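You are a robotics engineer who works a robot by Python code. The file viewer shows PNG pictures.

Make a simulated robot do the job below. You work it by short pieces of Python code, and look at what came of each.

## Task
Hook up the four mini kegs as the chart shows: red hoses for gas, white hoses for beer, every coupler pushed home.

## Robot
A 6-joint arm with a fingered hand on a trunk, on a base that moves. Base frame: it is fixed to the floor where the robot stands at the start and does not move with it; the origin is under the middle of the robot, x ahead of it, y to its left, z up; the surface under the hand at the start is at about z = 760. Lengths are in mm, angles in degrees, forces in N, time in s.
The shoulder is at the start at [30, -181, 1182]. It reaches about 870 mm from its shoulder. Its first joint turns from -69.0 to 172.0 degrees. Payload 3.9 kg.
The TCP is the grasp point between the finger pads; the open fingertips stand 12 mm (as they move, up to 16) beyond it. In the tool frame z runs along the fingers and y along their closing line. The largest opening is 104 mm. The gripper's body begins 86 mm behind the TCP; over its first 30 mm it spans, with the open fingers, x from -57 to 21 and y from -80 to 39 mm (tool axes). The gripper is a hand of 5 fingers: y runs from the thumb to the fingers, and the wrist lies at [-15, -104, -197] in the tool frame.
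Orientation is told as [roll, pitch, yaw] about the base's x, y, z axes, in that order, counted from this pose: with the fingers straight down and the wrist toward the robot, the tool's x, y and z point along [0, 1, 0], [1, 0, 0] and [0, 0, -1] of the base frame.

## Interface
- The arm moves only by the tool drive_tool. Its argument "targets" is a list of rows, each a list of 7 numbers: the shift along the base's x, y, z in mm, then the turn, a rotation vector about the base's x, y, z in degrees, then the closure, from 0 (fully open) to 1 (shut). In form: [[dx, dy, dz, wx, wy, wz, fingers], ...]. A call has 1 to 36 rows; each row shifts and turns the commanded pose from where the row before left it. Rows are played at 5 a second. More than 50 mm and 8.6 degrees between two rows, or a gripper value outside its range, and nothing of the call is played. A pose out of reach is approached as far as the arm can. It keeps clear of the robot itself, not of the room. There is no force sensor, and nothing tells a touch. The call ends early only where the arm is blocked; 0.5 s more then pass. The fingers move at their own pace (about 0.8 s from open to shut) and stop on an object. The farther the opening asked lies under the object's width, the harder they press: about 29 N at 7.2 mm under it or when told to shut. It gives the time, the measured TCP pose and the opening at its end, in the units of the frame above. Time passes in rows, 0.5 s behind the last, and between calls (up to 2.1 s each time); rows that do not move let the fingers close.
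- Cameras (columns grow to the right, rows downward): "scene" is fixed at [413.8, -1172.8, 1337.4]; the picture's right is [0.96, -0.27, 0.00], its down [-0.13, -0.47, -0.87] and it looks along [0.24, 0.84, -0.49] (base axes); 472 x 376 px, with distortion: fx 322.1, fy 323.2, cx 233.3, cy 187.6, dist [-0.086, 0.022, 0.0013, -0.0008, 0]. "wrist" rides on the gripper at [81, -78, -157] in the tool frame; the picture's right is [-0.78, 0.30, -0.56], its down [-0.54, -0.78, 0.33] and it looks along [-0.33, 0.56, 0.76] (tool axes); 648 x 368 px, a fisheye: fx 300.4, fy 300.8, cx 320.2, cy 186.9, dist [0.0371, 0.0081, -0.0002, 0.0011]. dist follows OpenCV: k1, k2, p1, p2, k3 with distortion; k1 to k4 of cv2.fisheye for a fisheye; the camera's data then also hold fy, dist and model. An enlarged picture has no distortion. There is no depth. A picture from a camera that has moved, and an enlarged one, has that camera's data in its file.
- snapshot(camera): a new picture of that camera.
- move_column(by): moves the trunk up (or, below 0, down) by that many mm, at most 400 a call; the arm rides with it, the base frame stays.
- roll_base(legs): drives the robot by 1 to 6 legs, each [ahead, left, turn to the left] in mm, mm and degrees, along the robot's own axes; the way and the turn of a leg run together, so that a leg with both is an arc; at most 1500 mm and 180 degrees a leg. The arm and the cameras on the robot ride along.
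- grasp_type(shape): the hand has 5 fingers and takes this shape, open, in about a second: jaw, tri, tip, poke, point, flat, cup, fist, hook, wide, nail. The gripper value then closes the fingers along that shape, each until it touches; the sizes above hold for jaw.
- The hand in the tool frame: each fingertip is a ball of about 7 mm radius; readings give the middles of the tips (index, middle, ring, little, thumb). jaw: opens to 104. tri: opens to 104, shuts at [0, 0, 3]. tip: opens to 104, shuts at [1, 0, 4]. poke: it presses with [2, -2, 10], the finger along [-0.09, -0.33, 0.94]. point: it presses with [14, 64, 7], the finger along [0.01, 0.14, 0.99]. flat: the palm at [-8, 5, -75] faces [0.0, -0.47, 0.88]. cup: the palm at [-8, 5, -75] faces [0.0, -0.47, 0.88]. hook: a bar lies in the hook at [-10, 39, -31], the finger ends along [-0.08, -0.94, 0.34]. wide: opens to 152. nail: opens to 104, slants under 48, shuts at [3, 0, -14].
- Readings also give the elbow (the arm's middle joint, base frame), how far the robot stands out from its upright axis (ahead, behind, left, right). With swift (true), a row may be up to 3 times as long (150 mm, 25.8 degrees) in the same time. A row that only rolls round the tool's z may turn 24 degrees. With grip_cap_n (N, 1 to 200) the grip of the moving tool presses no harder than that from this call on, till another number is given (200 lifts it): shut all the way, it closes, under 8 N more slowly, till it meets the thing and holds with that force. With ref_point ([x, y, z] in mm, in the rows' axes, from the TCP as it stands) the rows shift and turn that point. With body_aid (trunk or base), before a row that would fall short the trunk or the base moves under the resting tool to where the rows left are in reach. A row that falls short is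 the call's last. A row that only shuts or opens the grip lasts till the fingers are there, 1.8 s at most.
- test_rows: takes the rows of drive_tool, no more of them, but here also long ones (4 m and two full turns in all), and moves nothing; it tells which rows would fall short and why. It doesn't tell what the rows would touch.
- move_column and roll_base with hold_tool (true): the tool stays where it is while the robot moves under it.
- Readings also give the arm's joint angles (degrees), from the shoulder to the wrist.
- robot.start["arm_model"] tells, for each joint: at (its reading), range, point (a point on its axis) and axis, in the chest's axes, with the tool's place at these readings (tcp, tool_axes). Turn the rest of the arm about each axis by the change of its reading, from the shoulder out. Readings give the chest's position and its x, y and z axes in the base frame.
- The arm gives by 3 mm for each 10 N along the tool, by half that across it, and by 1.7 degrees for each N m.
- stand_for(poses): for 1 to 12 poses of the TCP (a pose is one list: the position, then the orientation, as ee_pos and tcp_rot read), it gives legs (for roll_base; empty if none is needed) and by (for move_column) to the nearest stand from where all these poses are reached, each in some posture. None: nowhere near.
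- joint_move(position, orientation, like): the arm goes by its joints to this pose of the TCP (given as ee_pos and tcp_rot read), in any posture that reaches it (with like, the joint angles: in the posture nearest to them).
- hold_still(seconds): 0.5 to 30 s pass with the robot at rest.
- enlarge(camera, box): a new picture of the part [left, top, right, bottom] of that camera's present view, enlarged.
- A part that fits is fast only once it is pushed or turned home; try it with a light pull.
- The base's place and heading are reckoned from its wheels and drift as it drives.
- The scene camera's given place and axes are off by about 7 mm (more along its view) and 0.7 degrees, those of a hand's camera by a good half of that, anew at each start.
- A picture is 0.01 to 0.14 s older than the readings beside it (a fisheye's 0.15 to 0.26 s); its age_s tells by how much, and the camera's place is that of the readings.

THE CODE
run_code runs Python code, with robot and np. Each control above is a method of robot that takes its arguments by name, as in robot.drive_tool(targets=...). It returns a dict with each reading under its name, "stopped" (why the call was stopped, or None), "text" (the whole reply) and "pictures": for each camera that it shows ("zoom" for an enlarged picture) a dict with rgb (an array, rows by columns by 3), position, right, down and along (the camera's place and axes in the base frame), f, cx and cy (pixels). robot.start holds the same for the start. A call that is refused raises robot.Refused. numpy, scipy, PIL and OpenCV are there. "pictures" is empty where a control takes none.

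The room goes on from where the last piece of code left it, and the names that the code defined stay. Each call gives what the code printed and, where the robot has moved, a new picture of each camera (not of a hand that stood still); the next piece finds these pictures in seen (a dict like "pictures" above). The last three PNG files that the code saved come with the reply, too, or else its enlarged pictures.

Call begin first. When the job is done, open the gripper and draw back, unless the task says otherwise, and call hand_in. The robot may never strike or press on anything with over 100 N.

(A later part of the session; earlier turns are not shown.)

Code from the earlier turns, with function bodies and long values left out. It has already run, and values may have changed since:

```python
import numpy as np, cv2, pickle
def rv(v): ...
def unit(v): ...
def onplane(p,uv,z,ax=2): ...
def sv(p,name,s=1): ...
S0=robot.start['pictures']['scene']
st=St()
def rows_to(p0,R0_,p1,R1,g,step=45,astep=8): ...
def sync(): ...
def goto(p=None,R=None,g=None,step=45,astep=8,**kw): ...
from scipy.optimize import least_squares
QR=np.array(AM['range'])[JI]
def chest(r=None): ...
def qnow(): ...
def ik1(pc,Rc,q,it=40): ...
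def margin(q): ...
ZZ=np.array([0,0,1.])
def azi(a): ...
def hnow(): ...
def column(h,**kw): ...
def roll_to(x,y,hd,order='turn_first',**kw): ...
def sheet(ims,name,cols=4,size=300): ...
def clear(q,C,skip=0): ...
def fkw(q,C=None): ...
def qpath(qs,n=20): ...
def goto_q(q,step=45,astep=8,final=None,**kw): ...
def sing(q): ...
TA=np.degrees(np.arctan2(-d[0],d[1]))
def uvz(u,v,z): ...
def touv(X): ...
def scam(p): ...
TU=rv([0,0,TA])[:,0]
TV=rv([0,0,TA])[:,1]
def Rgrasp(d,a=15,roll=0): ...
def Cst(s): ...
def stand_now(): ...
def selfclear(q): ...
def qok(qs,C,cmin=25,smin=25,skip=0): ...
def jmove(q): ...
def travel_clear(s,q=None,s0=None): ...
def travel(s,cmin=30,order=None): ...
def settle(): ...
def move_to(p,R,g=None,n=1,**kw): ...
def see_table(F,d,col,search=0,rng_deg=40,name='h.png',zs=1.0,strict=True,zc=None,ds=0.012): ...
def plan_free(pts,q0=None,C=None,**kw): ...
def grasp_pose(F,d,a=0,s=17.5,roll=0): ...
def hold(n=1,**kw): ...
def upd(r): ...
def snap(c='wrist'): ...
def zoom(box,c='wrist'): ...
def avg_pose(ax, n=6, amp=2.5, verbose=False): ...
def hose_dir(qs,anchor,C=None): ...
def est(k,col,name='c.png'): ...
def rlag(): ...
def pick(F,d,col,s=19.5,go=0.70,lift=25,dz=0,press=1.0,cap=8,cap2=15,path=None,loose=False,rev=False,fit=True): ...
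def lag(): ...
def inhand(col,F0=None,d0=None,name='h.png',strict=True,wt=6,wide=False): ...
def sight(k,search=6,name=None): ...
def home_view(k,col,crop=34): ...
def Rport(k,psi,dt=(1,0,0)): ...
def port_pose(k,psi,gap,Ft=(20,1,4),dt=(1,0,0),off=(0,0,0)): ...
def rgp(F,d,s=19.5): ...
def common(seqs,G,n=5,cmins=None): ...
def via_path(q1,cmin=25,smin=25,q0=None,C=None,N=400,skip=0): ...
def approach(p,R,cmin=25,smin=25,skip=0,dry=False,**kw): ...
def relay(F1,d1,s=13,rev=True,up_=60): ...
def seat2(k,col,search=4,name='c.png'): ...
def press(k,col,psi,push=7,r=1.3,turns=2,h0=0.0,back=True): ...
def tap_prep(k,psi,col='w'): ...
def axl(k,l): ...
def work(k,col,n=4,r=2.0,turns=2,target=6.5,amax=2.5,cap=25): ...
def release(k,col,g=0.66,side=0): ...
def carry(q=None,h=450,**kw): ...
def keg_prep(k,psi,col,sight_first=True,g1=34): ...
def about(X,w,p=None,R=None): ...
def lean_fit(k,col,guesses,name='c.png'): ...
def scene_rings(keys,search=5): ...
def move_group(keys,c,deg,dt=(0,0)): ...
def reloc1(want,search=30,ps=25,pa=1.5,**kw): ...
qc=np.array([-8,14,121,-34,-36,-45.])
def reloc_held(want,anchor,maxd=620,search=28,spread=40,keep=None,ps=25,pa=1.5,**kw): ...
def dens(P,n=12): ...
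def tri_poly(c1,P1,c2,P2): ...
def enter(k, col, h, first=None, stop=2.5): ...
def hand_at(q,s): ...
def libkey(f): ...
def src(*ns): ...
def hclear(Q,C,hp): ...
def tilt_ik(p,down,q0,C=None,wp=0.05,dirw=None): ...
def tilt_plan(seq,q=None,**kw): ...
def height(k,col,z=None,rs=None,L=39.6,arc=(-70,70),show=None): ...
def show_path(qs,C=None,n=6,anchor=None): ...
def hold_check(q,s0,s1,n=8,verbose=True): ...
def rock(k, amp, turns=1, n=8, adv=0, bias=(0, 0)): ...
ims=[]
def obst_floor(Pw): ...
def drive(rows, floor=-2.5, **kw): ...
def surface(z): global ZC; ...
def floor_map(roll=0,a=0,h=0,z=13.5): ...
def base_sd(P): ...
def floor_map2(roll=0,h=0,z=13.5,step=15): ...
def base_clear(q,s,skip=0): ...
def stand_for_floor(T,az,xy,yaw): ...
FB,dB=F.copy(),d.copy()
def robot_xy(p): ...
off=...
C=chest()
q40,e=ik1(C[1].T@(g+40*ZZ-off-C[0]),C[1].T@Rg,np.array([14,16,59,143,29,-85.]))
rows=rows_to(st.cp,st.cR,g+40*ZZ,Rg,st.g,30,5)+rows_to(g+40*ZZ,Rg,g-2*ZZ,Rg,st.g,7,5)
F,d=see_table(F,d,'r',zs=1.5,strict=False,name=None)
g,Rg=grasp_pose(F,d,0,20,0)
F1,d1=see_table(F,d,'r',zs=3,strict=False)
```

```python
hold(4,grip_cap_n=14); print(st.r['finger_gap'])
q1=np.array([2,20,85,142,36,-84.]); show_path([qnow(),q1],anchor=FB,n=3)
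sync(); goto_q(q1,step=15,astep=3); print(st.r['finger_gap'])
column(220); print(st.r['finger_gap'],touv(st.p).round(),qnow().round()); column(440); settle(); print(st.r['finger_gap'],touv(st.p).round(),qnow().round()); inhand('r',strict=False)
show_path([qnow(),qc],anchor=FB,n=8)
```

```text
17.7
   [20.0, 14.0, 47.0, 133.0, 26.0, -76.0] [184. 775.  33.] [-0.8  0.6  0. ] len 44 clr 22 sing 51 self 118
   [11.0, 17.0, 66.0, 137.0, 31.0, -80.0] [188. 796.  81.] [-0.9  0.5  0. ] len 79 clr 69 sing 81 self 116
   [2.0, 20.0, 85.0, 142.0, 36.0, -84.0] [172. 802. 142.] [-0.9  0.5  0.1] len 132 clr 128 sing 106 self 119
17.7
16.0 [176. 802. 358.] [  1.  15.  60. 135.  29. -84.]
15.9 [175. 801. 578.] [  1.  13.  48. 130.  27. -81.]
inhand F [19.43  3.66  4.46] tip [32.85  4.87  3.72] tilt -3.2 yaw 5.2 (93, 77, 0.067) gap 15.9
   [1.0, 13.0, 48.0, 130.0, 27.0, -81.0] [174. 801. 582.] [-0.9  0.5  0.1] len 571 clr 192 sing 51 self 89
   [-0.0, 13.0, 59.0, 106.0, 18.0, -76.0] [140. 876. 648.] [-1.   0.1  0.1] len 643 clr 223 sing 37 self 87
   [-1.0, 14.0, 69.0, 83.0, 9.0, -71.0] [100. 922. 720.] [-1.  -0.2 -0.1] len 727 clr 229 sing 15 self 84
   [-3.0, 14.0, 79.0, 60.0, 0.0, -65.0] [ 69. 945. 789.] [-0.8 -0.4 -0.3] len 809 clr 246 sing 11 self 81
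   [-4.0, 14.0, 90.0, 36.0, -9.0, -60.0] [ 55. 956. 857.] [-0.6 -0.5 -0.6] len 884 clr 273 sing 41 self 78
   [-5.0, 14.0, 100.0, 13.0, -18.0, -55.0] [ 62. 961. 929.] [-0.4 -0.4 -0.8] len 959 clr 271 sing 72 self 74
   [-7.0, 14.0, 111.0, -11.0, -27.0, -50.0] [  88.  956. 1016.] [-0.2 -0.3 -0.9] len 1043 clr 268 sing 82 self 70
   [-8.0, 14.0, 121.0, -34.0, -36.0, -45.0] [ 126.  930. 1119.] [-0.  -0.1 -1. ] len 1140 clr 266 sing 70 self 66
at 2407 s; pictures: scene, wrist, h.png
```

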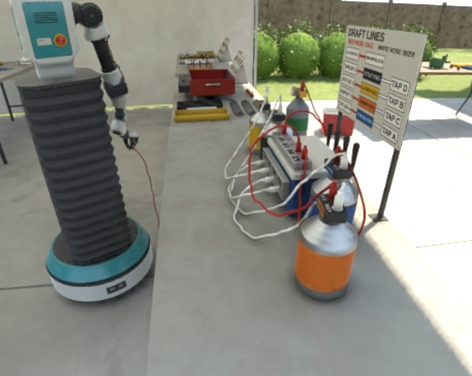

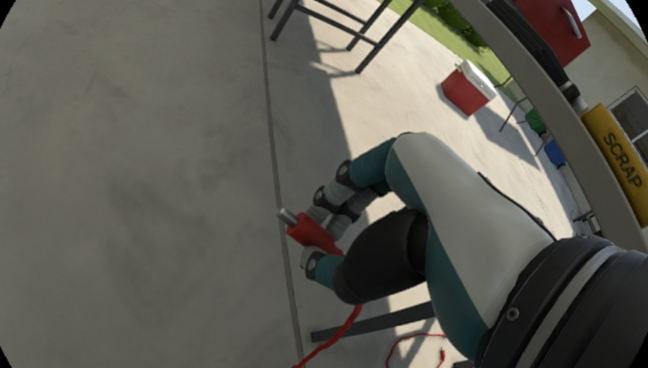

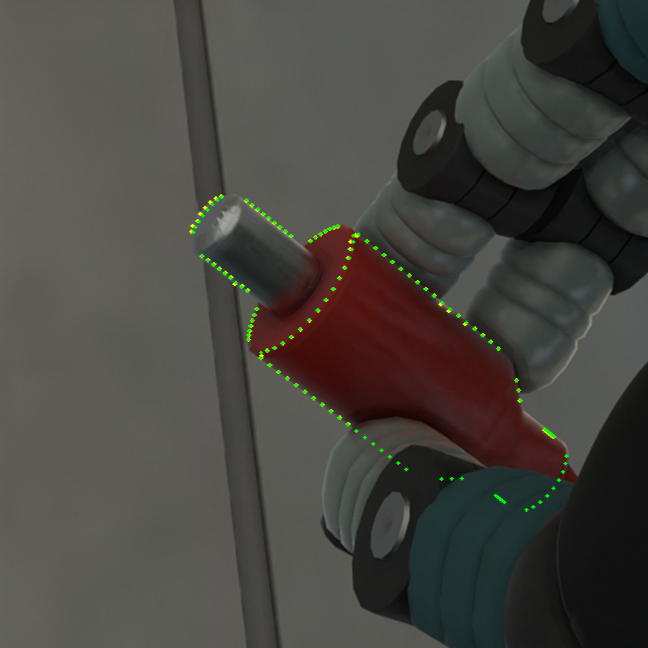

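```python
def show_down(qs,n=6,C=None):
    C=C or chest()
    for q in qpath(qs,n):
        P,R=fkw(q,C); print('  ',q.round().astype(int).tolist(),touv(P).round(),'down',(R.T@-ZZ).round(1),'clr',round(clear(q,C)[0]),'sing',round(sing(q)[0]),'self',round(selfclear(q[None])[0]))
qa=np.array([0,15,66,95,16,-80.]); qb=np.array([-2,16,85,45,-16,-100.]); qd=np.array([-5,20,115,-20,-42,-125.])
show_down([qnow(),qa,qb,qd],n=4)
T_=tilt_plan([((140,900,1350),(0.1,.9,-.3)),((150,880,1600),(0.1,.9,-.4))],q=qd)
```

```text
[1, 13, 48, 130, 27, -81] [174. 801. 582.] down [-0.1 -0.1  1. ] clr 192 sing 51 self 89
   [1, 14, 54, 118, 23, -81] [165. 851. 620.] down [-0.1 -0.3  1. ] clr 206 sing 47 self 91
   [0, 14, 60, 107, 20, -80] [152. 893. 663.] down [ 0.  -0.4  0.9] clr 221 sing 40 self 93
   [0, 15, 66, 95, 16, -80] [136. 928. 710.] down [ 0.1 -0.6  0.8] clr 225 sing 31 self 95
   [0, 15, 66, 95, 16, -80] [136. 928. 710.] down [ 0.1 -0.6  0.8] clr 225 sing 31 self 95
   [-1, 15, 72, 78, 5, -87] [106. 948. 753.] down [ 0.4 -0.5  0.7] clr 228 sing 6 self 95
   [-1, 16, 79, 62, -5, -93] [ 86. 958. 789.] down [ 0.7 -0.4  0.6] clr 239 sing 22 self 95
   [-2, 16, 85, 45, -16, -100] [ 79. 964. 822.] down [ 0.9 -0.1  0.5] clr 260 sing 54 self 94
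   [-2, 16, 85, 45, -16, -100] [ 79. 964. 822.] down [ 0.9 -0.1  0.5] clr 260 sing 54 self 94
   [-3, 17, 95, 23, -25, -108] [ 92. 982. 903.] down [0.9 0.4 0.2] clr 257 sing 89 self 97
   [-4, 19, 105, 2, -33, -117] [111. 988. 999.] down [ 0.7  0.7 -0.1] clr 264 sing 115 self 99
   [-5, 20, 115, -20, -42, -125] [ 134.  971. 1109.] down [ 0.2  0.9 -0.4] clr 261 sing 104 self 101
[  35.    6.  128.  -35.  -97. -155.] [ 164.  930. 1346.] down [ 0.18  0.93 -0.32] V [-0.35  0.37  0.86] [261. 104.  80.]
[  73.   61.  123.   74.  -97. -145.] [ 144.  888. 1607.] down [ 0.11  0.92 -0.39] V [0.56 0.27 0.78] [408.  49. 106.]
at 2407 s; pictures: none, as the robot has not moved
```

```python
T1=tilt_plan([((100,950,880),(.5,.65,.55)),((130,930,1000),(0,.9,.35)),((140,920,1150),(0,.9,-.3))],q=qb)
qh=plan_free([(150,930,1400),(160,930,1620)],q0=T1[-1]); show_down([T1[-1]]+qh,n=3)
```

```text
[   5.   21.   98.   30.  -69. -125.] [101. 950. 879.] down [0.52 0.66 0.55] V [-0.35 -0.41  0.84] [258.  54.  94.]
[   1.   24.  119.   13.  -89. -154.] [ 131.  930. 1000.] down [0.01 0.93 0.36] V [ 0.15 -0.36  0.92] [267. 106. 119.]
[  -2.    8.  126.  -31.  -64. -145.] [ 141.  922. 1150.] down [-0.    0.95 -0.31] V [-0.14  0.31  0.94] [267. 106.  33.]
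[  19.   16.  124.  -46.  -54. -148.] [ 150.  930. 1400.] pin [ 1.  -0.3  0.1] [292.  97.  33.]
[  49.   22.  113.  -36.  -44. -152.] [ 160.  930. 1620.] pin [ 1.  -0.2 -0. ] [322.  97.  99.]
   [-2, 8, 126, -31, -64, -145] [ 141.  922. 1150.] down [-0.   1.  -0.3] clr 292 sing 115 self 33
   [8, 12, 125, -38, -59, -147] [ 144.  942. 1276.] down [-0.1  0.8 -0.6] clr 303 sing 108 self 61
   [19, 16, 124, -46, -54, -148] [ 150.  930. 1400.] down [-0.1  0.6 -0.8] clr 322 sing 97 self 99
   [19, 16, 124, -46, -54, -148] [ 150.  930. 1400.] down [-0.1  0.6 -0.8] clr 322 sing 97 self 99
   [34, 19, 118, -41, -49, -150] [ 147.  943. 1507.] down [-0.   0.4 -0.9] clr 369 sing 100 self 149
   [49, 22, 113, -36, -44, -152] [ 160.  930. 1620.] down [ 0.   0.3 -1. ] clr 425 sing 97 self 190
at 2407 s; pictures: none, as the robot has not moved
```

```python
T2=tilt_plan([((150,930,1400),(0,.9,-.45)),((160,930,1630),(0,.85,-.55))],q=T1[-1])
def chk(tag=''):
    print(tag,touv(st.p).round(),qnow().round(),'gap',st.r['finger_gap']); assert st.r['finger_gap']>13.5,'grip is creeping'
sync(); goto_q(qa,step=15,astep=3); chk(); t0=st.r['clock']; jmove(qb); print(st.r['clock']-t0); chk()
ims=[]
for q in T1: sync(); goto_q(q,step=18,astep=4); chk(); ims.append(snap()['rgb'])
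inhand('r',strict=False); sheet(ims,'a.png',cols=3,size=500)
```

```text
[  34.    8.  126.  -37.  -82. -155.] [ 162.  940. 1391.] down [ 0.13  0.83 -0.54] V [-0.3   0.55  0.78] [292. 115.  33.]
[  70.   47.  123.   41.  -97. -154.] [ 161.  928. 1626.] down [ 0.04  0.82 -0.57] V [0.36 0.52 0.77] [399.  60. 108.]
 [137. 929. 708.] [ -0.  15.  67.  97.  16. -82.] gap 15.4
Traceback (most recent call last):
  File "code352", line 4, in <module>
    sync(); goto_q(qa,step=15,astep=3); chk(); t0=st.r['clock']; jmove(qb); print(st.r['clock']-t0); chk()
                                                                 ~~~~~^^^^
Refused: it found no way there; nothing moved
at 2412 s; pictures: scene, wrist
```

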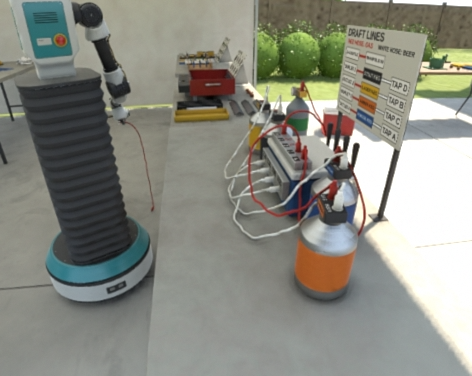

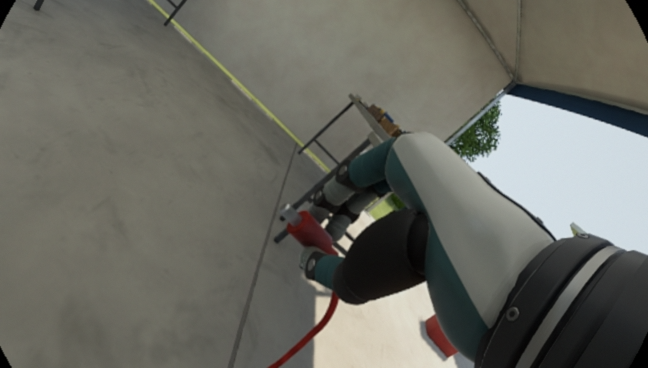

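```python
inhand('r',strict=False,wide=True)
for q in (np.array([0,18,90,35,-35,-105.]),T1[0],np.array([-5,16,100,10,-35,-70.]),qc):
    try:
        t0=st.r['clock']; jmove(q); print('moved',q,st.r['clock']-t0); break
    except robot.Refused as e: print(q,e)
settle(); chk()
```

```text
inhand F [17.24  4.68 -2.4 ] tip [ 28.22   5.01 -10.25] tilt -35.5 yaw 1.4 (91, 79, 0.059) gap 15.4
[   0.   18.   90.   35.  -35. -105.] it found no way there; nothing moved
[   4.54   21.48   98.39   29.96  -69.36 -124.57] it found no way there; nothing moved
[ -5.  16. 100.  10. -35. -70.] it found no way there; nothing moved
[ -8.  14. 121. -34. -36. -45.] it found no way there; nothing moved
 [137. 929. 708.] [ -0.  15.  67.  97.  16. -82.] gap 13.6
at 2416 s; pictures: scene, wrist, h.png
```

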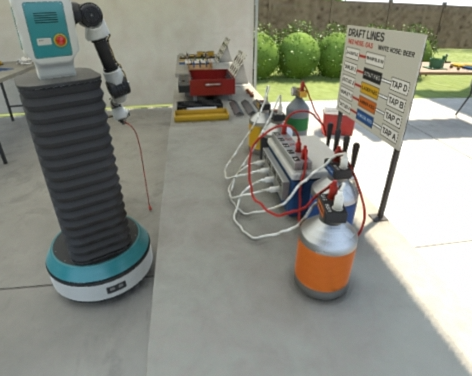

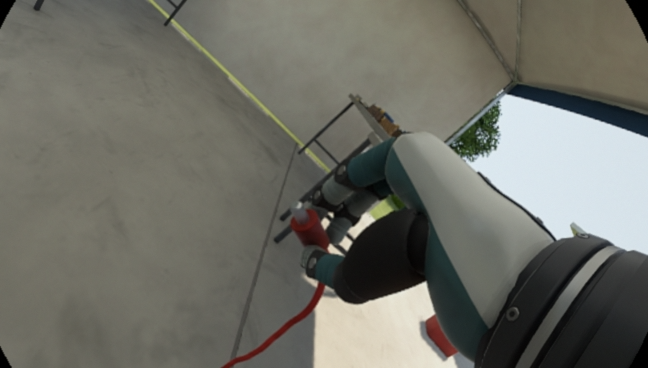

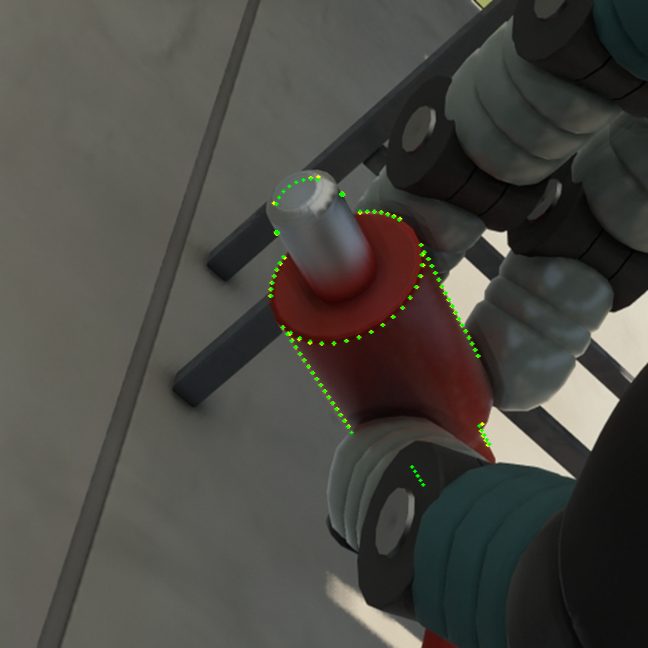

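```python
r=upd(robot.move_column(by=-400)); sync(); print(touv(st.p).round(),qnow().round(),st.r['finger_gap'],hnow())
```

```text
[137. 928. 308.] [  2.  24.  94. 115.  23. -91.] 14.3 40.0
at 2421 s; pictures: scene, wrist
```

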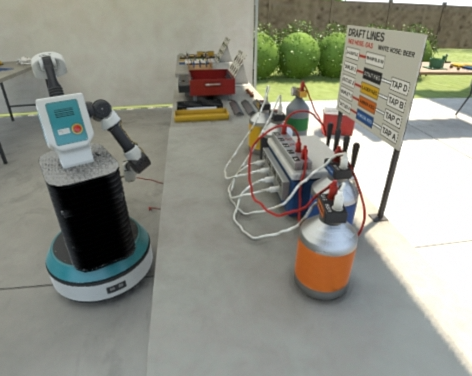

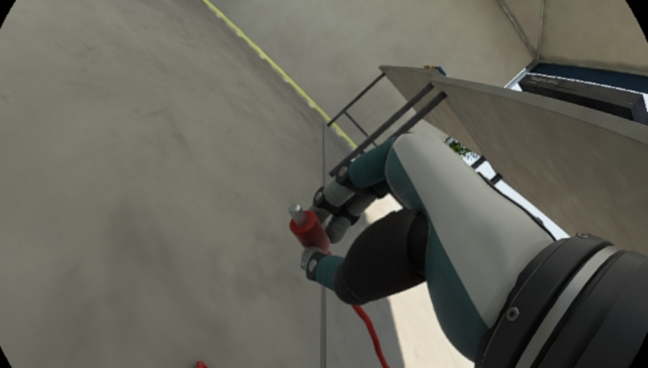

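```python
z=scam(zoom([105,150,185,240],'scene')); sv(z['rgb'],'a.png'); inhand('r',F0=[14,4,-5],d0=[.7,0,-.7],strict=False,wide=True)
for px in [(151,209),(137,178),(161,182)]: print(touv(onplane(scam(S0),px,5)).round())
def ik_down(p,down,q0,C,wp=0.03,wd=8):
    sg=np.sign(q0[4]); down=unit(down)
    def res(q):
        P,R=fkw(q,C); m=np.minimum(q-QR[:,0],QR[:,1]-q)
        return np.concatenate([(P-p)*wp,(q-q0)/np.array([60,60,60,80,60,150.]),np.maximum(0,18-m)/3,[max(0,25-sg*q[4])/3,max(0,38-q[2])/3,max(0,8-q[1])/3,max(0,50-sing(q)[0])/5,max(0,50-selfclear(q[None])[0])/5],wd*(R.T@-ZZ-down)])
    return least_squares(res,q0,max_nfev=100).x
s=stand_now(); q=np.array([2,20,85,142,36,-84.]); 
for h,p,dn in [(0,(150,850,250),(-.5,0,.85)),(0,(120,900,400),(-.9,0,.4)),(0,(100,900,550),(-1,0,0)),(440,(100,900,1000),(-1,0,0)),(440,(120,900,1300),(-1,0,0)),(440,(140,900,1620),(-1,0,0))]:
    C=Cst((*s[:3],h)); q1=ik_down(uvz(*p),dn,q,C); P,R=fkw(q1,C); print(h,q1.round(),touv(P).round(),(R.T@-ZZ).round(2),np.round(qok([q,q1],C))); q=q1
```

```text
inhand F [17.97  3.42 -2.71] tip [29.41  4.15 -9.84] tilt -31.9 yaw 3.1 (93, 76, 0.042) gap 14.3
[208. 991.   5.]
[  39. 1528.    5.]
[ 260. 1418.    5.]
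0 [  1.  20. 106. 146.  62. -48.] [147. 848. 244.] [-0.53 -0.04  0.85] [125. 106. 106.]
0 [ -4.  20. 124. 127.  61. -23.] [120. 901. 399.] [-0.91  0.    0.41] [158. 121.  94.]
0 [ -2.  11. 128.  95.  54.   1.] [106. 922. 515.] [-1.   -0.04 -0.09] [158.  94.  50.]
440 [-15.  11. 116. 110.  50. -15.] [ 101.  900. 1000.] [-1. -0. -0.] [266.  94.  50.]
440 [ 25.   7. 127. 105.  88. -61.] [ 147.  946. 1294.] [-1.   -0.   -0.02] [266. 108.  41.]
440 [  75.    8.  122.  116.   97. -104.] [ 145.  904. 1617.] [-1.   -0.02 -0.03] [368. 108.  80.]
at 2421 s; pictures: a.png, h.png
```

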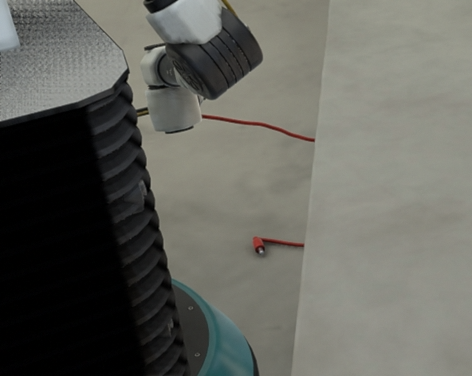

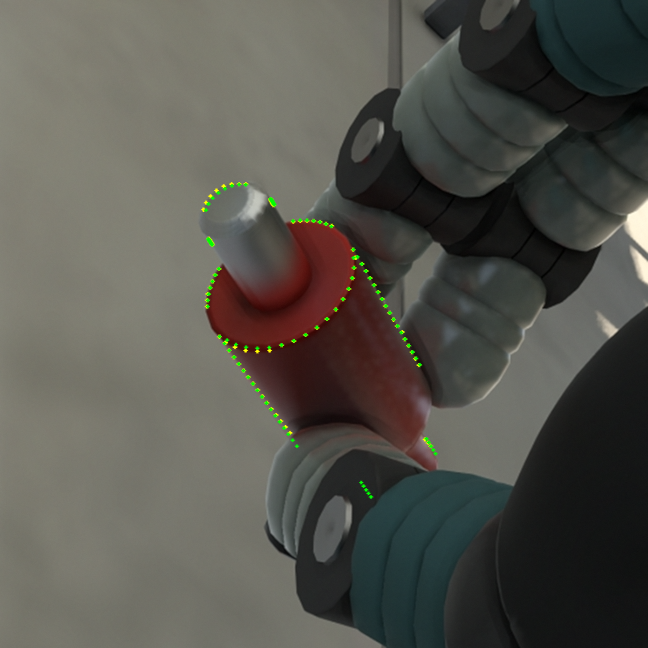

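```python
column(0); q1=np.array([2,20,85,142,36,-84.]); show_down([qnow(),q1,q40],n=3)
assert min(qok([qnow(),q1,q40],chest(),skip=9))>15
sync(); goto_q(q1,step=15,astep=3); sync(); goto_q(q40,step=15,astep=3,final=(g+40*ZZ,Rg)); goto(g+8*ZZ,Rg,step=6); hold(2,grip_cap_n=5); goto(g+2*ZZ,Rg,step=2); goto(g=0.72); hold(3); goto(g+14*ZZ,step=5); settle()
F,d=see_table(F,d,'r',search=12,rng_deg=30,zs=1.5,strict=False)
```

```text
[2, 26, 99, 116, 26, -90] [133. 929. 271.] down [ 0.1 -0.6  0.8] clr 148 sing 71 self 141
   [2, 23, 92, 129, 31, -87] [157. 874. 203.] down [-0.  -0.4  0.9] clr 161 sing 89 self 131
   [2, 20, 85, 142, 36, -84] [172. 805. 144.] down [-0.1 -0.1  1. ] clr 130 sing 106 self 119
   [2, 20, 85, 142, 36, -84] [172. 805. 144.] down [-0.1 -0.1  1. ] clr 130 sing 106 self 119
   [8, 18, 71, 142, 33, -84] [182. 793.  96.] down [-0.  -0.1  1. ] clr 84 sing 93 self 115
   [15, 16, 58, 142, 30, -84] [183. 775.  55.] down [0. 0. 1.] clr 44 sing 75 self 115
table F [170.08 788.45   9.65] az 140.2 dz 0.03 (103, 83, 0.035) score 0.89
at 2436 s; pictures: scene, wrist, h.png
```

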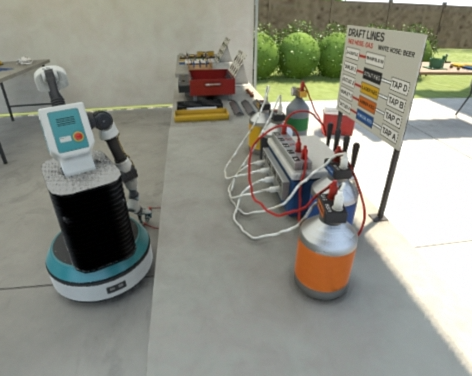

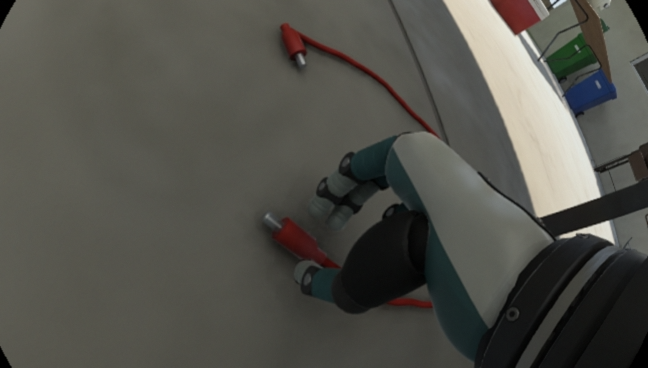

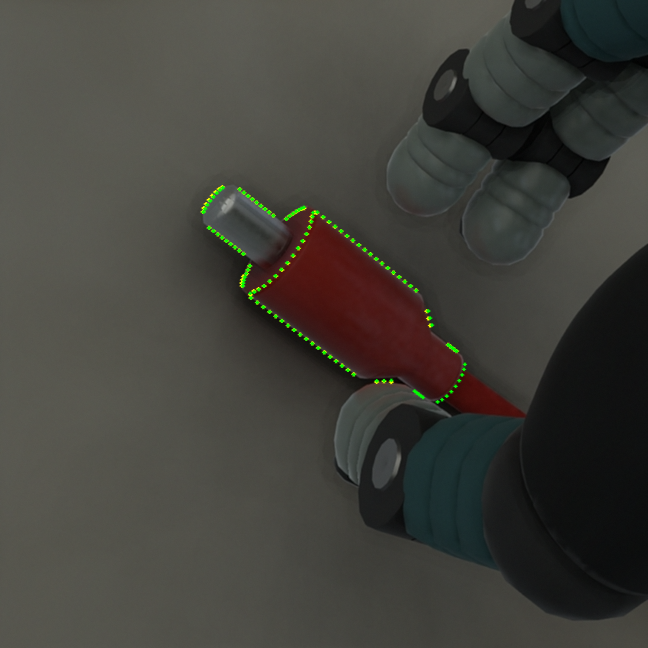

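```python
s=stand_now(); q=np.array([2,20,85,142,36,-84.]); UP=[]
for h,p,dn in [(0,(150,850,250),(-.55,0,.8)),(0,(120,900,390),(-.95,0,.3)),(0,(100,920,500),(-1,0,-.15)),(440,(100,920,985),(-1,0,-.15)),(440,(130,960,1300),(-1,0,-.15)),(440,(150,950,1630),(-1,0,-.15))]:
    C=Cst((*s[:3],h)); q1=ik_down(uvz(*p),dn,q,C); P,R=fkw(q1,C); print(h,q1.round(),touv(P).round(),(R.T@-ZZ).round(2),np.round(qok([q,q1],C)),'fingers az',round(np.degrees(np.arctan2(R[:,2]@TV,R[:,2]@TU)))); q=q1; UP.append((h,q1))
sL=(60,-650,80,440); C=Cst(sL); print('high at',touv(fkw(q,C)[0]).round())
DN=[]
for p,dn in [((550,-280,1400),(-1,0,-.15)),((550,-280,1200),(-1,0,-.15)),((550,-280,1020),(-.9,0,.4)),((550,-280,880),(-.4,0,.9))]:
    q1=ik_down(uvz(*p),dn,q,C,wp=0.1); P,R=fkw(q1,C); print(q1.round(),touv(P).round(),(R.T@-ZZ).round(2),np.round(qok([q,q1],C)),'pin',(R[:,0]@np.array([TU,TV,ZZ]).T).round(1)); q=q1; DN.append(q1)
for az in (60,75,90,105,120):
    Rr=Rgrasp(azi(az),0,0); q2,e=ik1(C[1].T@(uvz(550,-280,771)-C[0]),C[1].T@Rr,q); print(az,q2.round(),round(e,1),sing(q2).round(),round(margin(q2)))
```

```text
0 [ -3.  24. 105. 146.  52. -46.] [148. 849. 245.] [-0.58 -0.02  0.81] [125. 106. 119.] fingers az 116
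0 [ -6.  21. 120. 118.  50. -11.] [120. 901. 390.] [-0.95  0.    0.31] [143. 114. 103.] fingers az 112
0 [ -5.  17. 124.  92.  46.  16.] [101. 921. 501.] [-0.99  0.01 -0.14] [144.  87.  82.] fingers az 116
440 [-12.  12. 107.  96.  41.   7.] [100. 920. 986.] [-0.99  0.   -0.15] [262.  87.  59.] fingers az 114
440 [ 22.   8. 126. 107.  79. -52.] [ 129.  960. 1297.] [-0.99 -0.01 -0.16] [266.  87.  48.] fingers az 79
440 [ 74.   9. 112. 112.  87. -89.] [ 150.  949. 1627.] [-0.99 -0.   -0.16] [356. 112.  77.] fingers az 76
high at [ 541. -250. 1627.]
[ 37.   8. 126.  96.  88. -68.] [ 551. -280. 1400.] [-0.99  0.   -0.15] [287. 110. 117.] pin [-0.1 -0.1  1. ]
[ 11.   8. 122.  97.  84. -37.] [ 550. -280. 1200.] [-0.99  0.   -0.14] [225. 110.  50.] pin [-0.1 -0.1  1. ]
[  7.  13. 112. 122.  97. -42.] [ 550. -280. 1020.] [-0.92 -0.01  0.4 ] [216. 120.  50.] pin [0.3 0.2 0.9]
[ 11.  19.  93. 147.  98. -64.] [ 549. -279.  879.] [-0.47 -0.13  0.87] [108. 137.  68.] pin [0.5 0.7 0.5]
60 [ 27.  20.  54. 162.  89. -79.] 0.0 [90.] 2
75 [ 20.  22.  64. 163.  84. -91.] 0.0 [110.] 1
90 [  15.   24.   70.  167.   77. -102.] 0.0 [124.] -3
105 [  10.   27.   74.  173.   68. -114.] 0.0 [131.] -9
120 [   7.   30.   75.  182.   58. -128.] 0.0 [130.] -18
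at 2436 s; pictures: none, as the robot has not moved
```

```python
def floor_pick(F,d,s=15.5,cap=24):
    g,Rg=grasp_pose(F,d,0,s,0)
    move_to(g+14*ZZ,Rg,step=8); avg_pose(ZZ,4,amp=2); settle(); F,d=see_table(F,d,'r',zs=1.5,strict=False,name=None); g,Rg=grasp_pose(F,d,0,s,0)
    for dz in (3,0,-1.5,-2.8,-4.1,-5.2):
        goto(g+dz*ZZ-st.off,rv(-st.woff)@Rg,step=4,floor=-10); l=lag(); print(dz,l,(st.p-g).round(1),qnow().round())
        if dz<-2 and l[2]>2.1: break
    F1,d1=see_table(F,d,'r',zs=3,strict=False,name=None); st.Ft=st.R.T@(F1-st.p); st.dt=st.R.T@d1; print('in tool',st.Ft)
    goto(g=0.78,grip_cap_n=8); st.g=1.0; hold(); hold(5); hold(3); print('closed',st.r['finger_gap'],lag())
    hold(3,grip_cap_n=cap); print(st.r['finger_gap'],st.r['fingertips']); goto(st.cp+20*ZZ,step=7); settle(); inhand('r',strict=False)
floor_pick(F,d)
```

```text
table F [169.97 787.99   7.53] az 140.4 dz 0.03 (103, 86, 0.031) score 0.0
3 [1.01 0.43 1.63] [1.1 0.2 4.6] [ 27.  12.  37. 126.  28. -65.]
0 [0.45 0.03 0.02] [ 0.4 -0.1  0. ] [ 29.  11.  33. 122.  26. -61.]
-1.5 [ 0.62  0.43 -0.03] [ 0.7  0.3 -1.5] [ 30.  11.  31. 119.  26. -59.]
-2.8 [0.35 2.02 0.54] [ 0.8  1.9 -2.3] [ 32.  11.  28. 118.  25. -58.]
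-4.1 [1.71 3.8  1.8 ] [ 2.5  3.4 -2.3] [ 34.  11.  24. 115.  24. -54.]
-5.2 [1.36 4.25 3.08] [ 2.2  3.9 -2.1] [ 34.  11.  24. 114.  23. -54.]
table F [169.34 789.17   9.57] az 140.8 dz 0.05 (108, 99, 0.022) score 0.0
in tool [15.06 -3.57  2.31]
closed 30.4 [0.95 4.63 2.95]
STOPPED: stopped in row 3: the arm was blocked; the commanded pose is now the measured one
Traceback (most recent call last):
  File "code358", line 10, in <module>
    floor_pick(F,d)
    ~~~~~~~~~~^^^^^
  File "code358", line 9, in floor_pick
    hold(3,grip_cap_n=cap); print(st.r['finger_gap'],st.r['fingertips']); goto(st.cp+20*ZZ,step=7); settle(); inhand('r',strict=False)
    ~~~~^^^^^^^^^^^^^^^^^^
RuntimeError: move fell short: clock: 2451.3
ee_pos: [398.7, 754.0, 8.7]
tcp_rot: [0.4, 5.1, 38.1]
finger_gap: 10.4
shape: tri
fingertips: [[8.5, 2.8, 1.3], [-9.6, 6.3, 0.4], [-24.6, -3.5, -66.0], [-36.9, -5.3, -70.7], [-6.5, -20.8, 3.2]]
joint angles: [34.6, 13.2, 0.0, 23.6, 129.2, 19.9, -67.7]
elbow: [327.6, 612.5, 518.6]
joints allow a turn about the tool's z of: [0.0, -20.0]
trunk travel left (down, up): [0.0, 457.0]
robot x, y, heading: [112.9, 368.4, 102.3]
stands out: [361.0, 296.0, 297.0, 418.0]
chest position: [91.1, 473.2, 860.6]
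chest axes: [[-0.1838, 0.8388, -0.5125], [-0.9768, -0.2143, -0.0003], [-0.1101, 0.5005, 0.8587]]
stopped in row 3: the arm was blocked; the commanded pose is now the measured one
at 2451 s; pictures: scene, wrist, 3668_zoom.png, 3682_zoom.png
```

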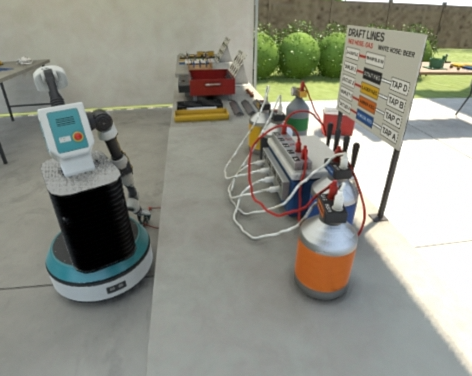

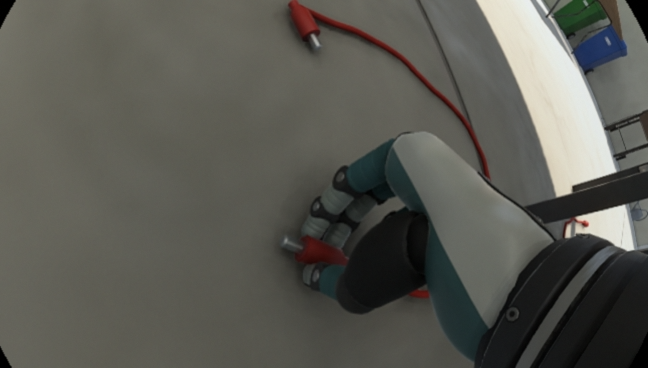

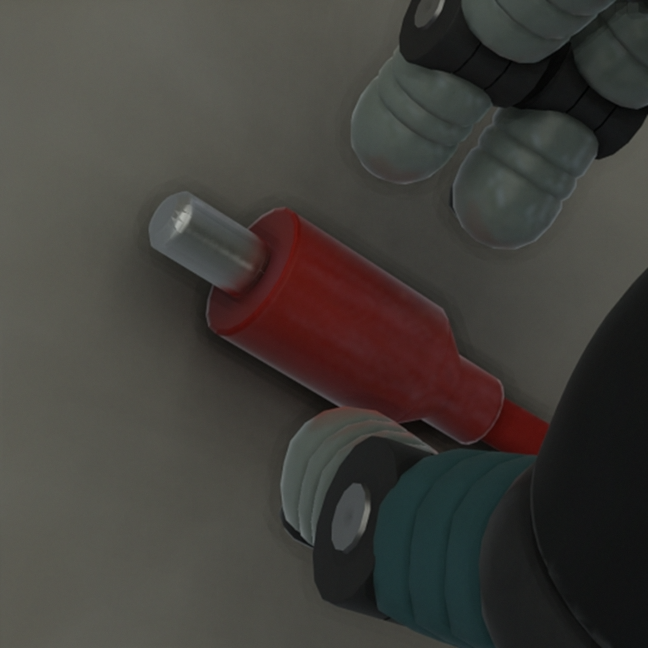

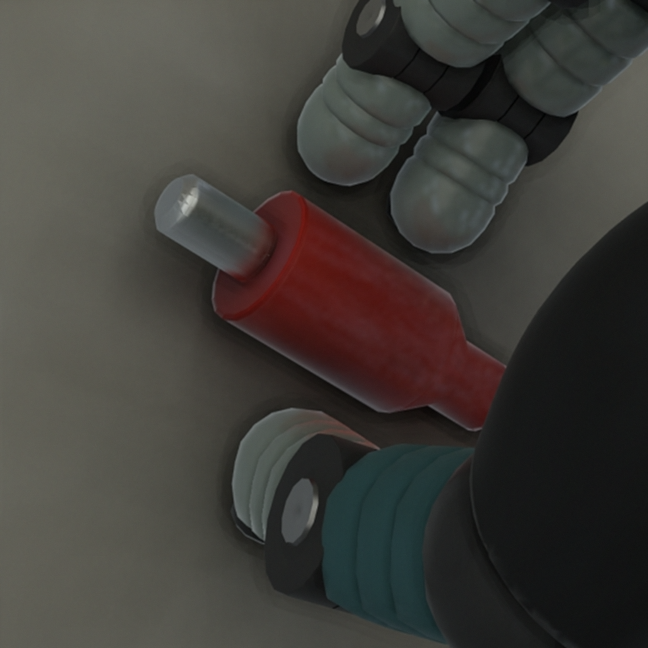

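```python
sync(); st.g=1.0; goto(st.cp+3*ZZ,grip_cap_n=5); goto(g=0.72); hold(3); goto(st.cp+12*ZZ,step=4); goto(g+22*ZZ,Rg,step=5,astep=2); settle(); print(qnow().round(),st.r['fingertips'])
F,d=see_table(uvz(169,785,9),azi(150),'r',search=14,rng_deg=30,zs=1.5,strict=False)
```

```text
[ 18.  13.  51. 130.  28. -74.] [[9.8, 22.4, 4.3], [-8.9, 21.8, 3.5], [-25.1, -7.0, -54.8], [-36.1, -8.5, -62.0], [-1.0, -22.3, 3.0]]
table F [165.73 785.06   9.48] az 142.4 dz 0.05 (103, 89, 0.025) score 0.85
at 2458 s; pictures: scene, wrist, h.png
```

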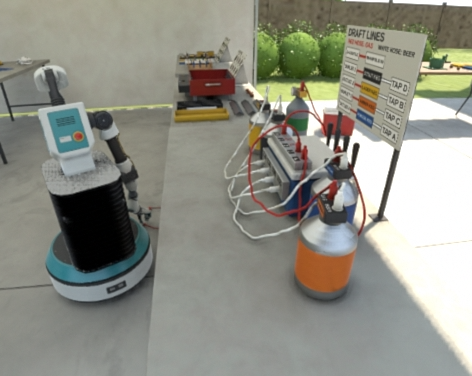

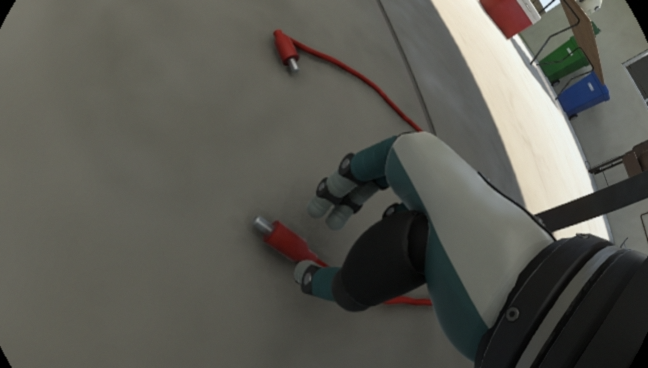

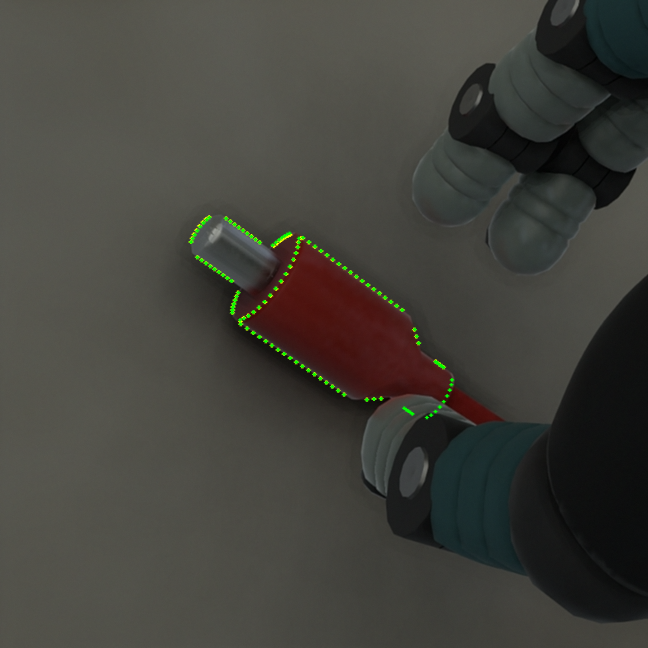

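```python
def floor_pick(F,d,s=15.5,cap=24,dzf=-1.9):
    g,Rg=grasp_pose(F,d,0,s,0)
    move_to(g+14*ZZ,Rg,step=8); goto(g+10*ZZ,Rg); avg_pose(ZZ,6,amp=2); settle(); F,d=see_table(F,d,'r',zs=1.0,strict=False,name=None); g,Rg=grasp_pose(F,d,0,s,0)
    for dz in (3,0,dzf):
        goto(g+dz*ZZ-st.off,rv(-st.woff)@Rg,step=4,floor=-10); l=lag(); print(dz,l,(st.p-g).round(1),qnow().round())
    F1,d1=see_table(F,d,'r',zs=3,strict=False,name=None); st.Ft=st.R.T@(F1-st.p); st.dt=st.R.T@d1; print('in tool',st.Ft)
    goto(g=0.78,grip_cap_n=8); st.g=1.0; hold(); hold(5); hold(3); print('closed',st.r['finger_gap'],lag())
    assert 14<st.r['finger_gap']<21
    goto(st.cp+1.0*ZZ,grip_cap_n=14); goto(st.cp+19*ZZ,step=7); hold(3,grip_cap_n=cap); settle(); print(st.r['finger_gap'],st.r['fingertips']); inhand('r',strict=False)
floor_pick(F,d)
```

```text
table F [166.37 784.5    9.07] az 142.2 dz 0.04 (104, 93, 0.032) score 0.0
3 [-0.09 -0.42 -1.37] [-0.2 -0.4  1.6] [ 26.  12.  38. 125.  27. -66.]
0 [ 0.79 -0.87  0.03] [ 0.6 -1.   0. ] [ 28.  11.  34. 122.  26. -63.]
-1.9 [0.59 0.54 1.09] [ 0.7  0.4 -0.8] [ 29.  11.  33. 120.  26. -62.]
table F [166.55 785.03   8.64] az 142.3 dz 0.04 (108, 100, 0.023) score 0.0
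in tool [15.81 -0.3   4.37]
closed 17.2 [0.47 0.09 0.92]
13.8 [[9.2, 13.3, 4.0], [-10.5, 14.2, 2.9], [-25.4, -5.5, -64.9], [-37.1, -5.7, -71.3], [0.7, -11.8, 2.4]]
inhand F [15.92  1.21  3.  ] tip [29.4   1.72  2.63] tilt -1.6 yaw 2.2 (88, 67, 0.046) gap 13.8
at 2472 s; pictures: scene, wrist, h.png
```

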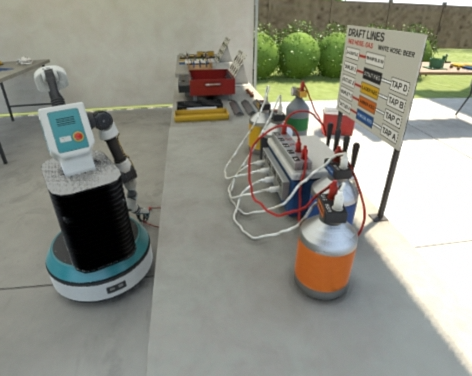

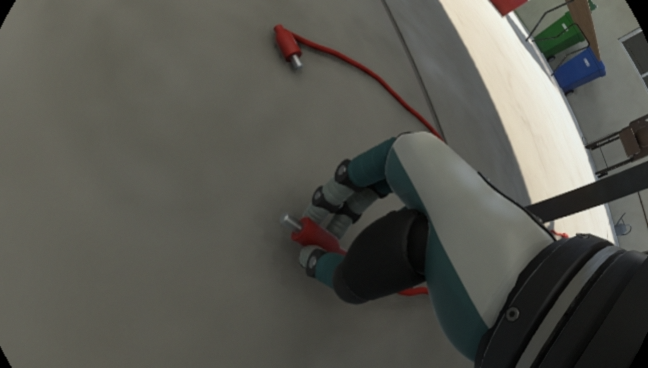

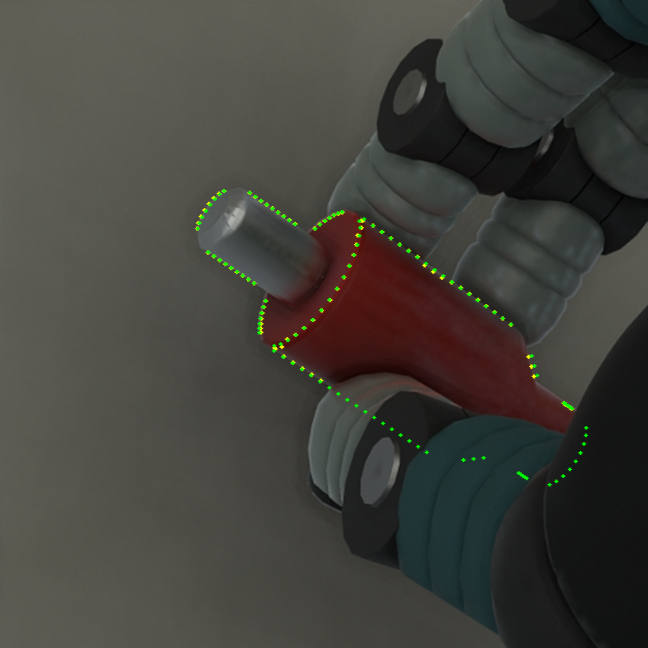

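```python
def chk(tag='',gmin=11.5):
    print(tag,touv(st.p).round(),qnow().round(),'gap',st.r['finger_gap']); assert st.r['finger_gap']>gmin,'grip is creeping'
sync(); goto_q(np.array([2,20,85,142,36,-84.]),step=18,astep=4); chk()
for h,q in UP[:3]: sync(); goto_q(q,step=20,astep=5); chk()
inhand('r',strict=False,name='h1.png')
column(440); chk(); inhand('r',strict=False)
```

```text
[176. 802. 139.] [  2.  20.  85. 141.  36. -83.] gap 13.8
 [151. 850. 247.] [ -3.  24. 106. 147.  52. -46.] gap 13.3
 [120. 902. 390.] [ -6.  20. 119. 117.  50. -10.] gap 13.6
 [102. 923. 501.] [ -5.  17. 124.  92.  46.  15.] gap 13.6
inhand F [16.52  2.2   4.87] tip [29.99  2.81  4.33] tilt -2.3 yaw 2.6 (89, 81, 0.039) gap 13.6
 [104. 922. 942.] [-11.   9.  97.  84.  38.  19.] gap 14.4
inhand F [15.02  1.67  5.45] tip [28.48  0.89  4.72] tilt -3.1 yaw -3.3 (85, 78, 0.021) gap 14.4
at 2491 s; pictures: scene, wrist, h1.png, h.png
```

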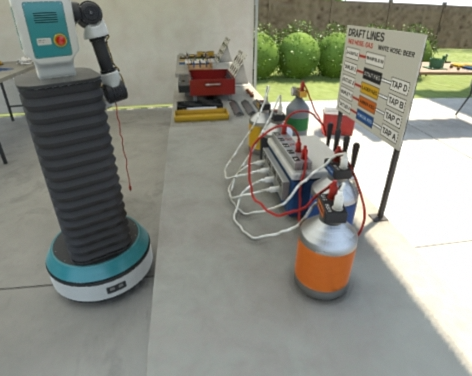

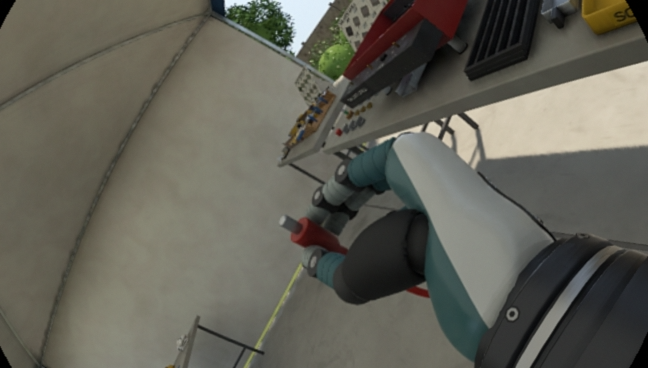

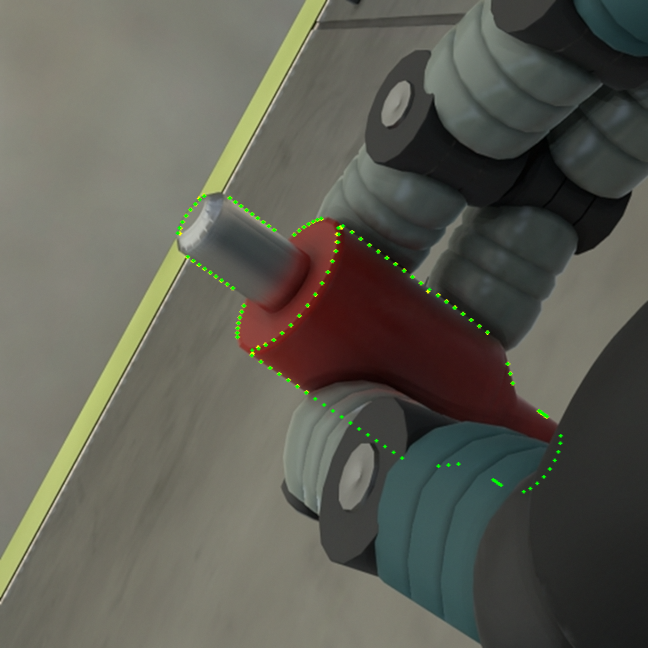

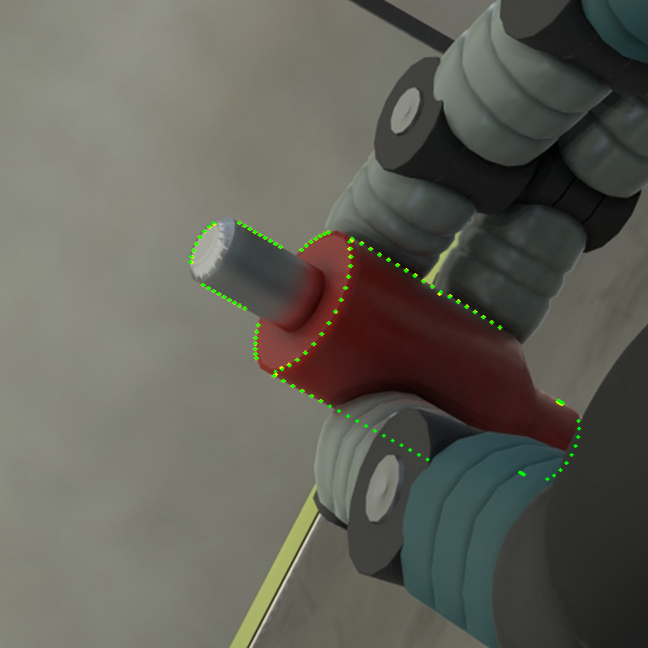

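```python
surface(758)
sL=(60,-780,80,440); assert min(qok([qnow(),UP[4][1],UP[5][1]],chest()))>25
c=travel_clear(sL,q=UP[5][1]); print(c)
sync(); goto_q(UP[4][1],step=35,astep=7); sync(); goto_q(UP[5][1],step=35,astep=7); chk()
b=uvz(sL[0],sL[1],0); roll_to(b[0],b[1],TA+sL[2],'move_first'); chk(); ims=[snap('scene')['rgb']]
sync(); goto_q(DN[0],step=25,astep=6); chk(); inhand('r',strict=False); sv(ims[0],'a.png'); print(np.round(stand_now()))
```

```text
{'turn_first': np.float64(454.67006606902237), 'move_first': np.float64(454.67006606902237)}
 [ 151.  952. 1627.] [ 74.   8. 112. 112.  87. -89.] gap 13.4
 [ 549. -401. 1626.] [ 73.   8. 113. 112.  87. -89.] gap 13.6
 [ 562. -431. 1400.] [ 37.   8. 126.  97.  88. -68.] gap 13.7
inhand F [14.59  1.91  5.57] tip [28.06  1.74  4.7 ] tilt -3.7 yaw -0.7 (82, 66, 0.059) gap 13.7
[  56. -796.   79.  440.]
at 2510 s; pictures: scene, wrist, h.png, a.png
```

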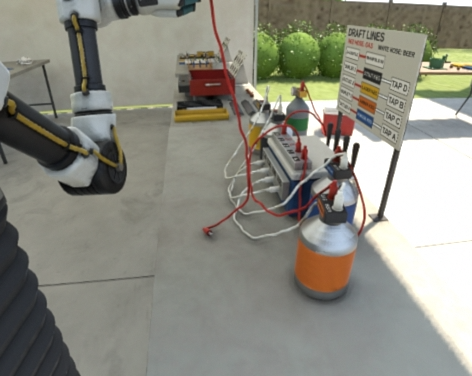

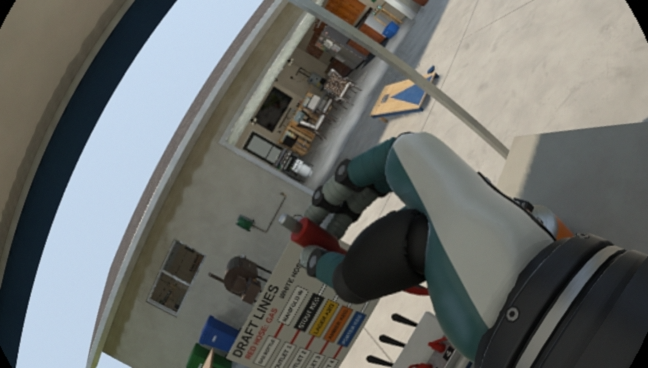

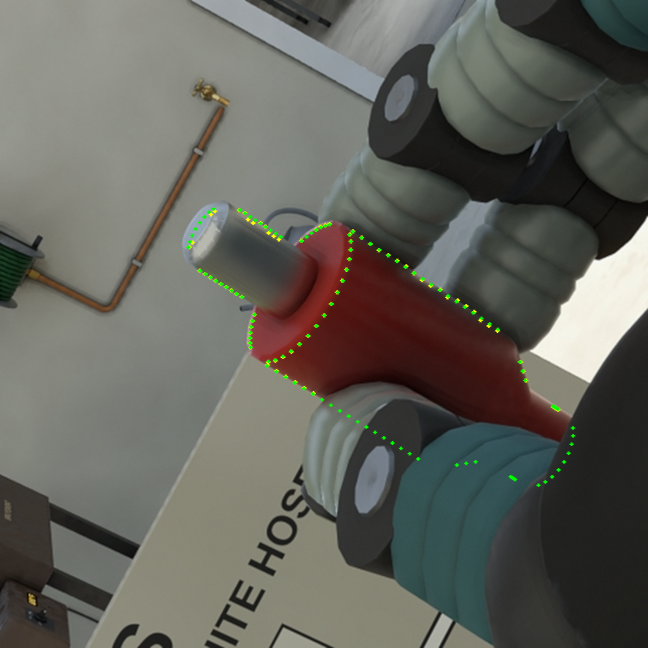

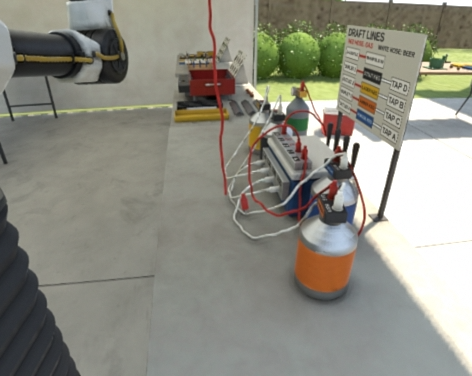

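```python
ims=[]
for s,q in [((35,-560,80),DN[1]),((35,-330,80),DN[2]),((45,-160,80),DN[3])]:
    travel(s); sync(); goto_q(q,step=25,astep=6); chk(); ims.append(zoom([120,60,320,280],'scene')['rgb'])
sheet(ims,'a.png',cols=3,size=500)
```

```text
stand [  39. -551.   80.  440.] turn_first 286
 [ 532. -183. 1199.] [ 12.   8. 122.  97.  84. -37.] gap 13.7
stand [  31. -338.   80.  440.] turn_first 236
 [ 529.   32. 1022.] [  7.  13. 112. 121.  97. -43.] gap 13.3
stand [  49. -158.   80.  440.] turn_first 222
 [542. 207. 879.] [ 11.  19.  93. 147.  98. -64.] gap 13.2
at 2525 s; pictures: scene, wrist, a.png
```

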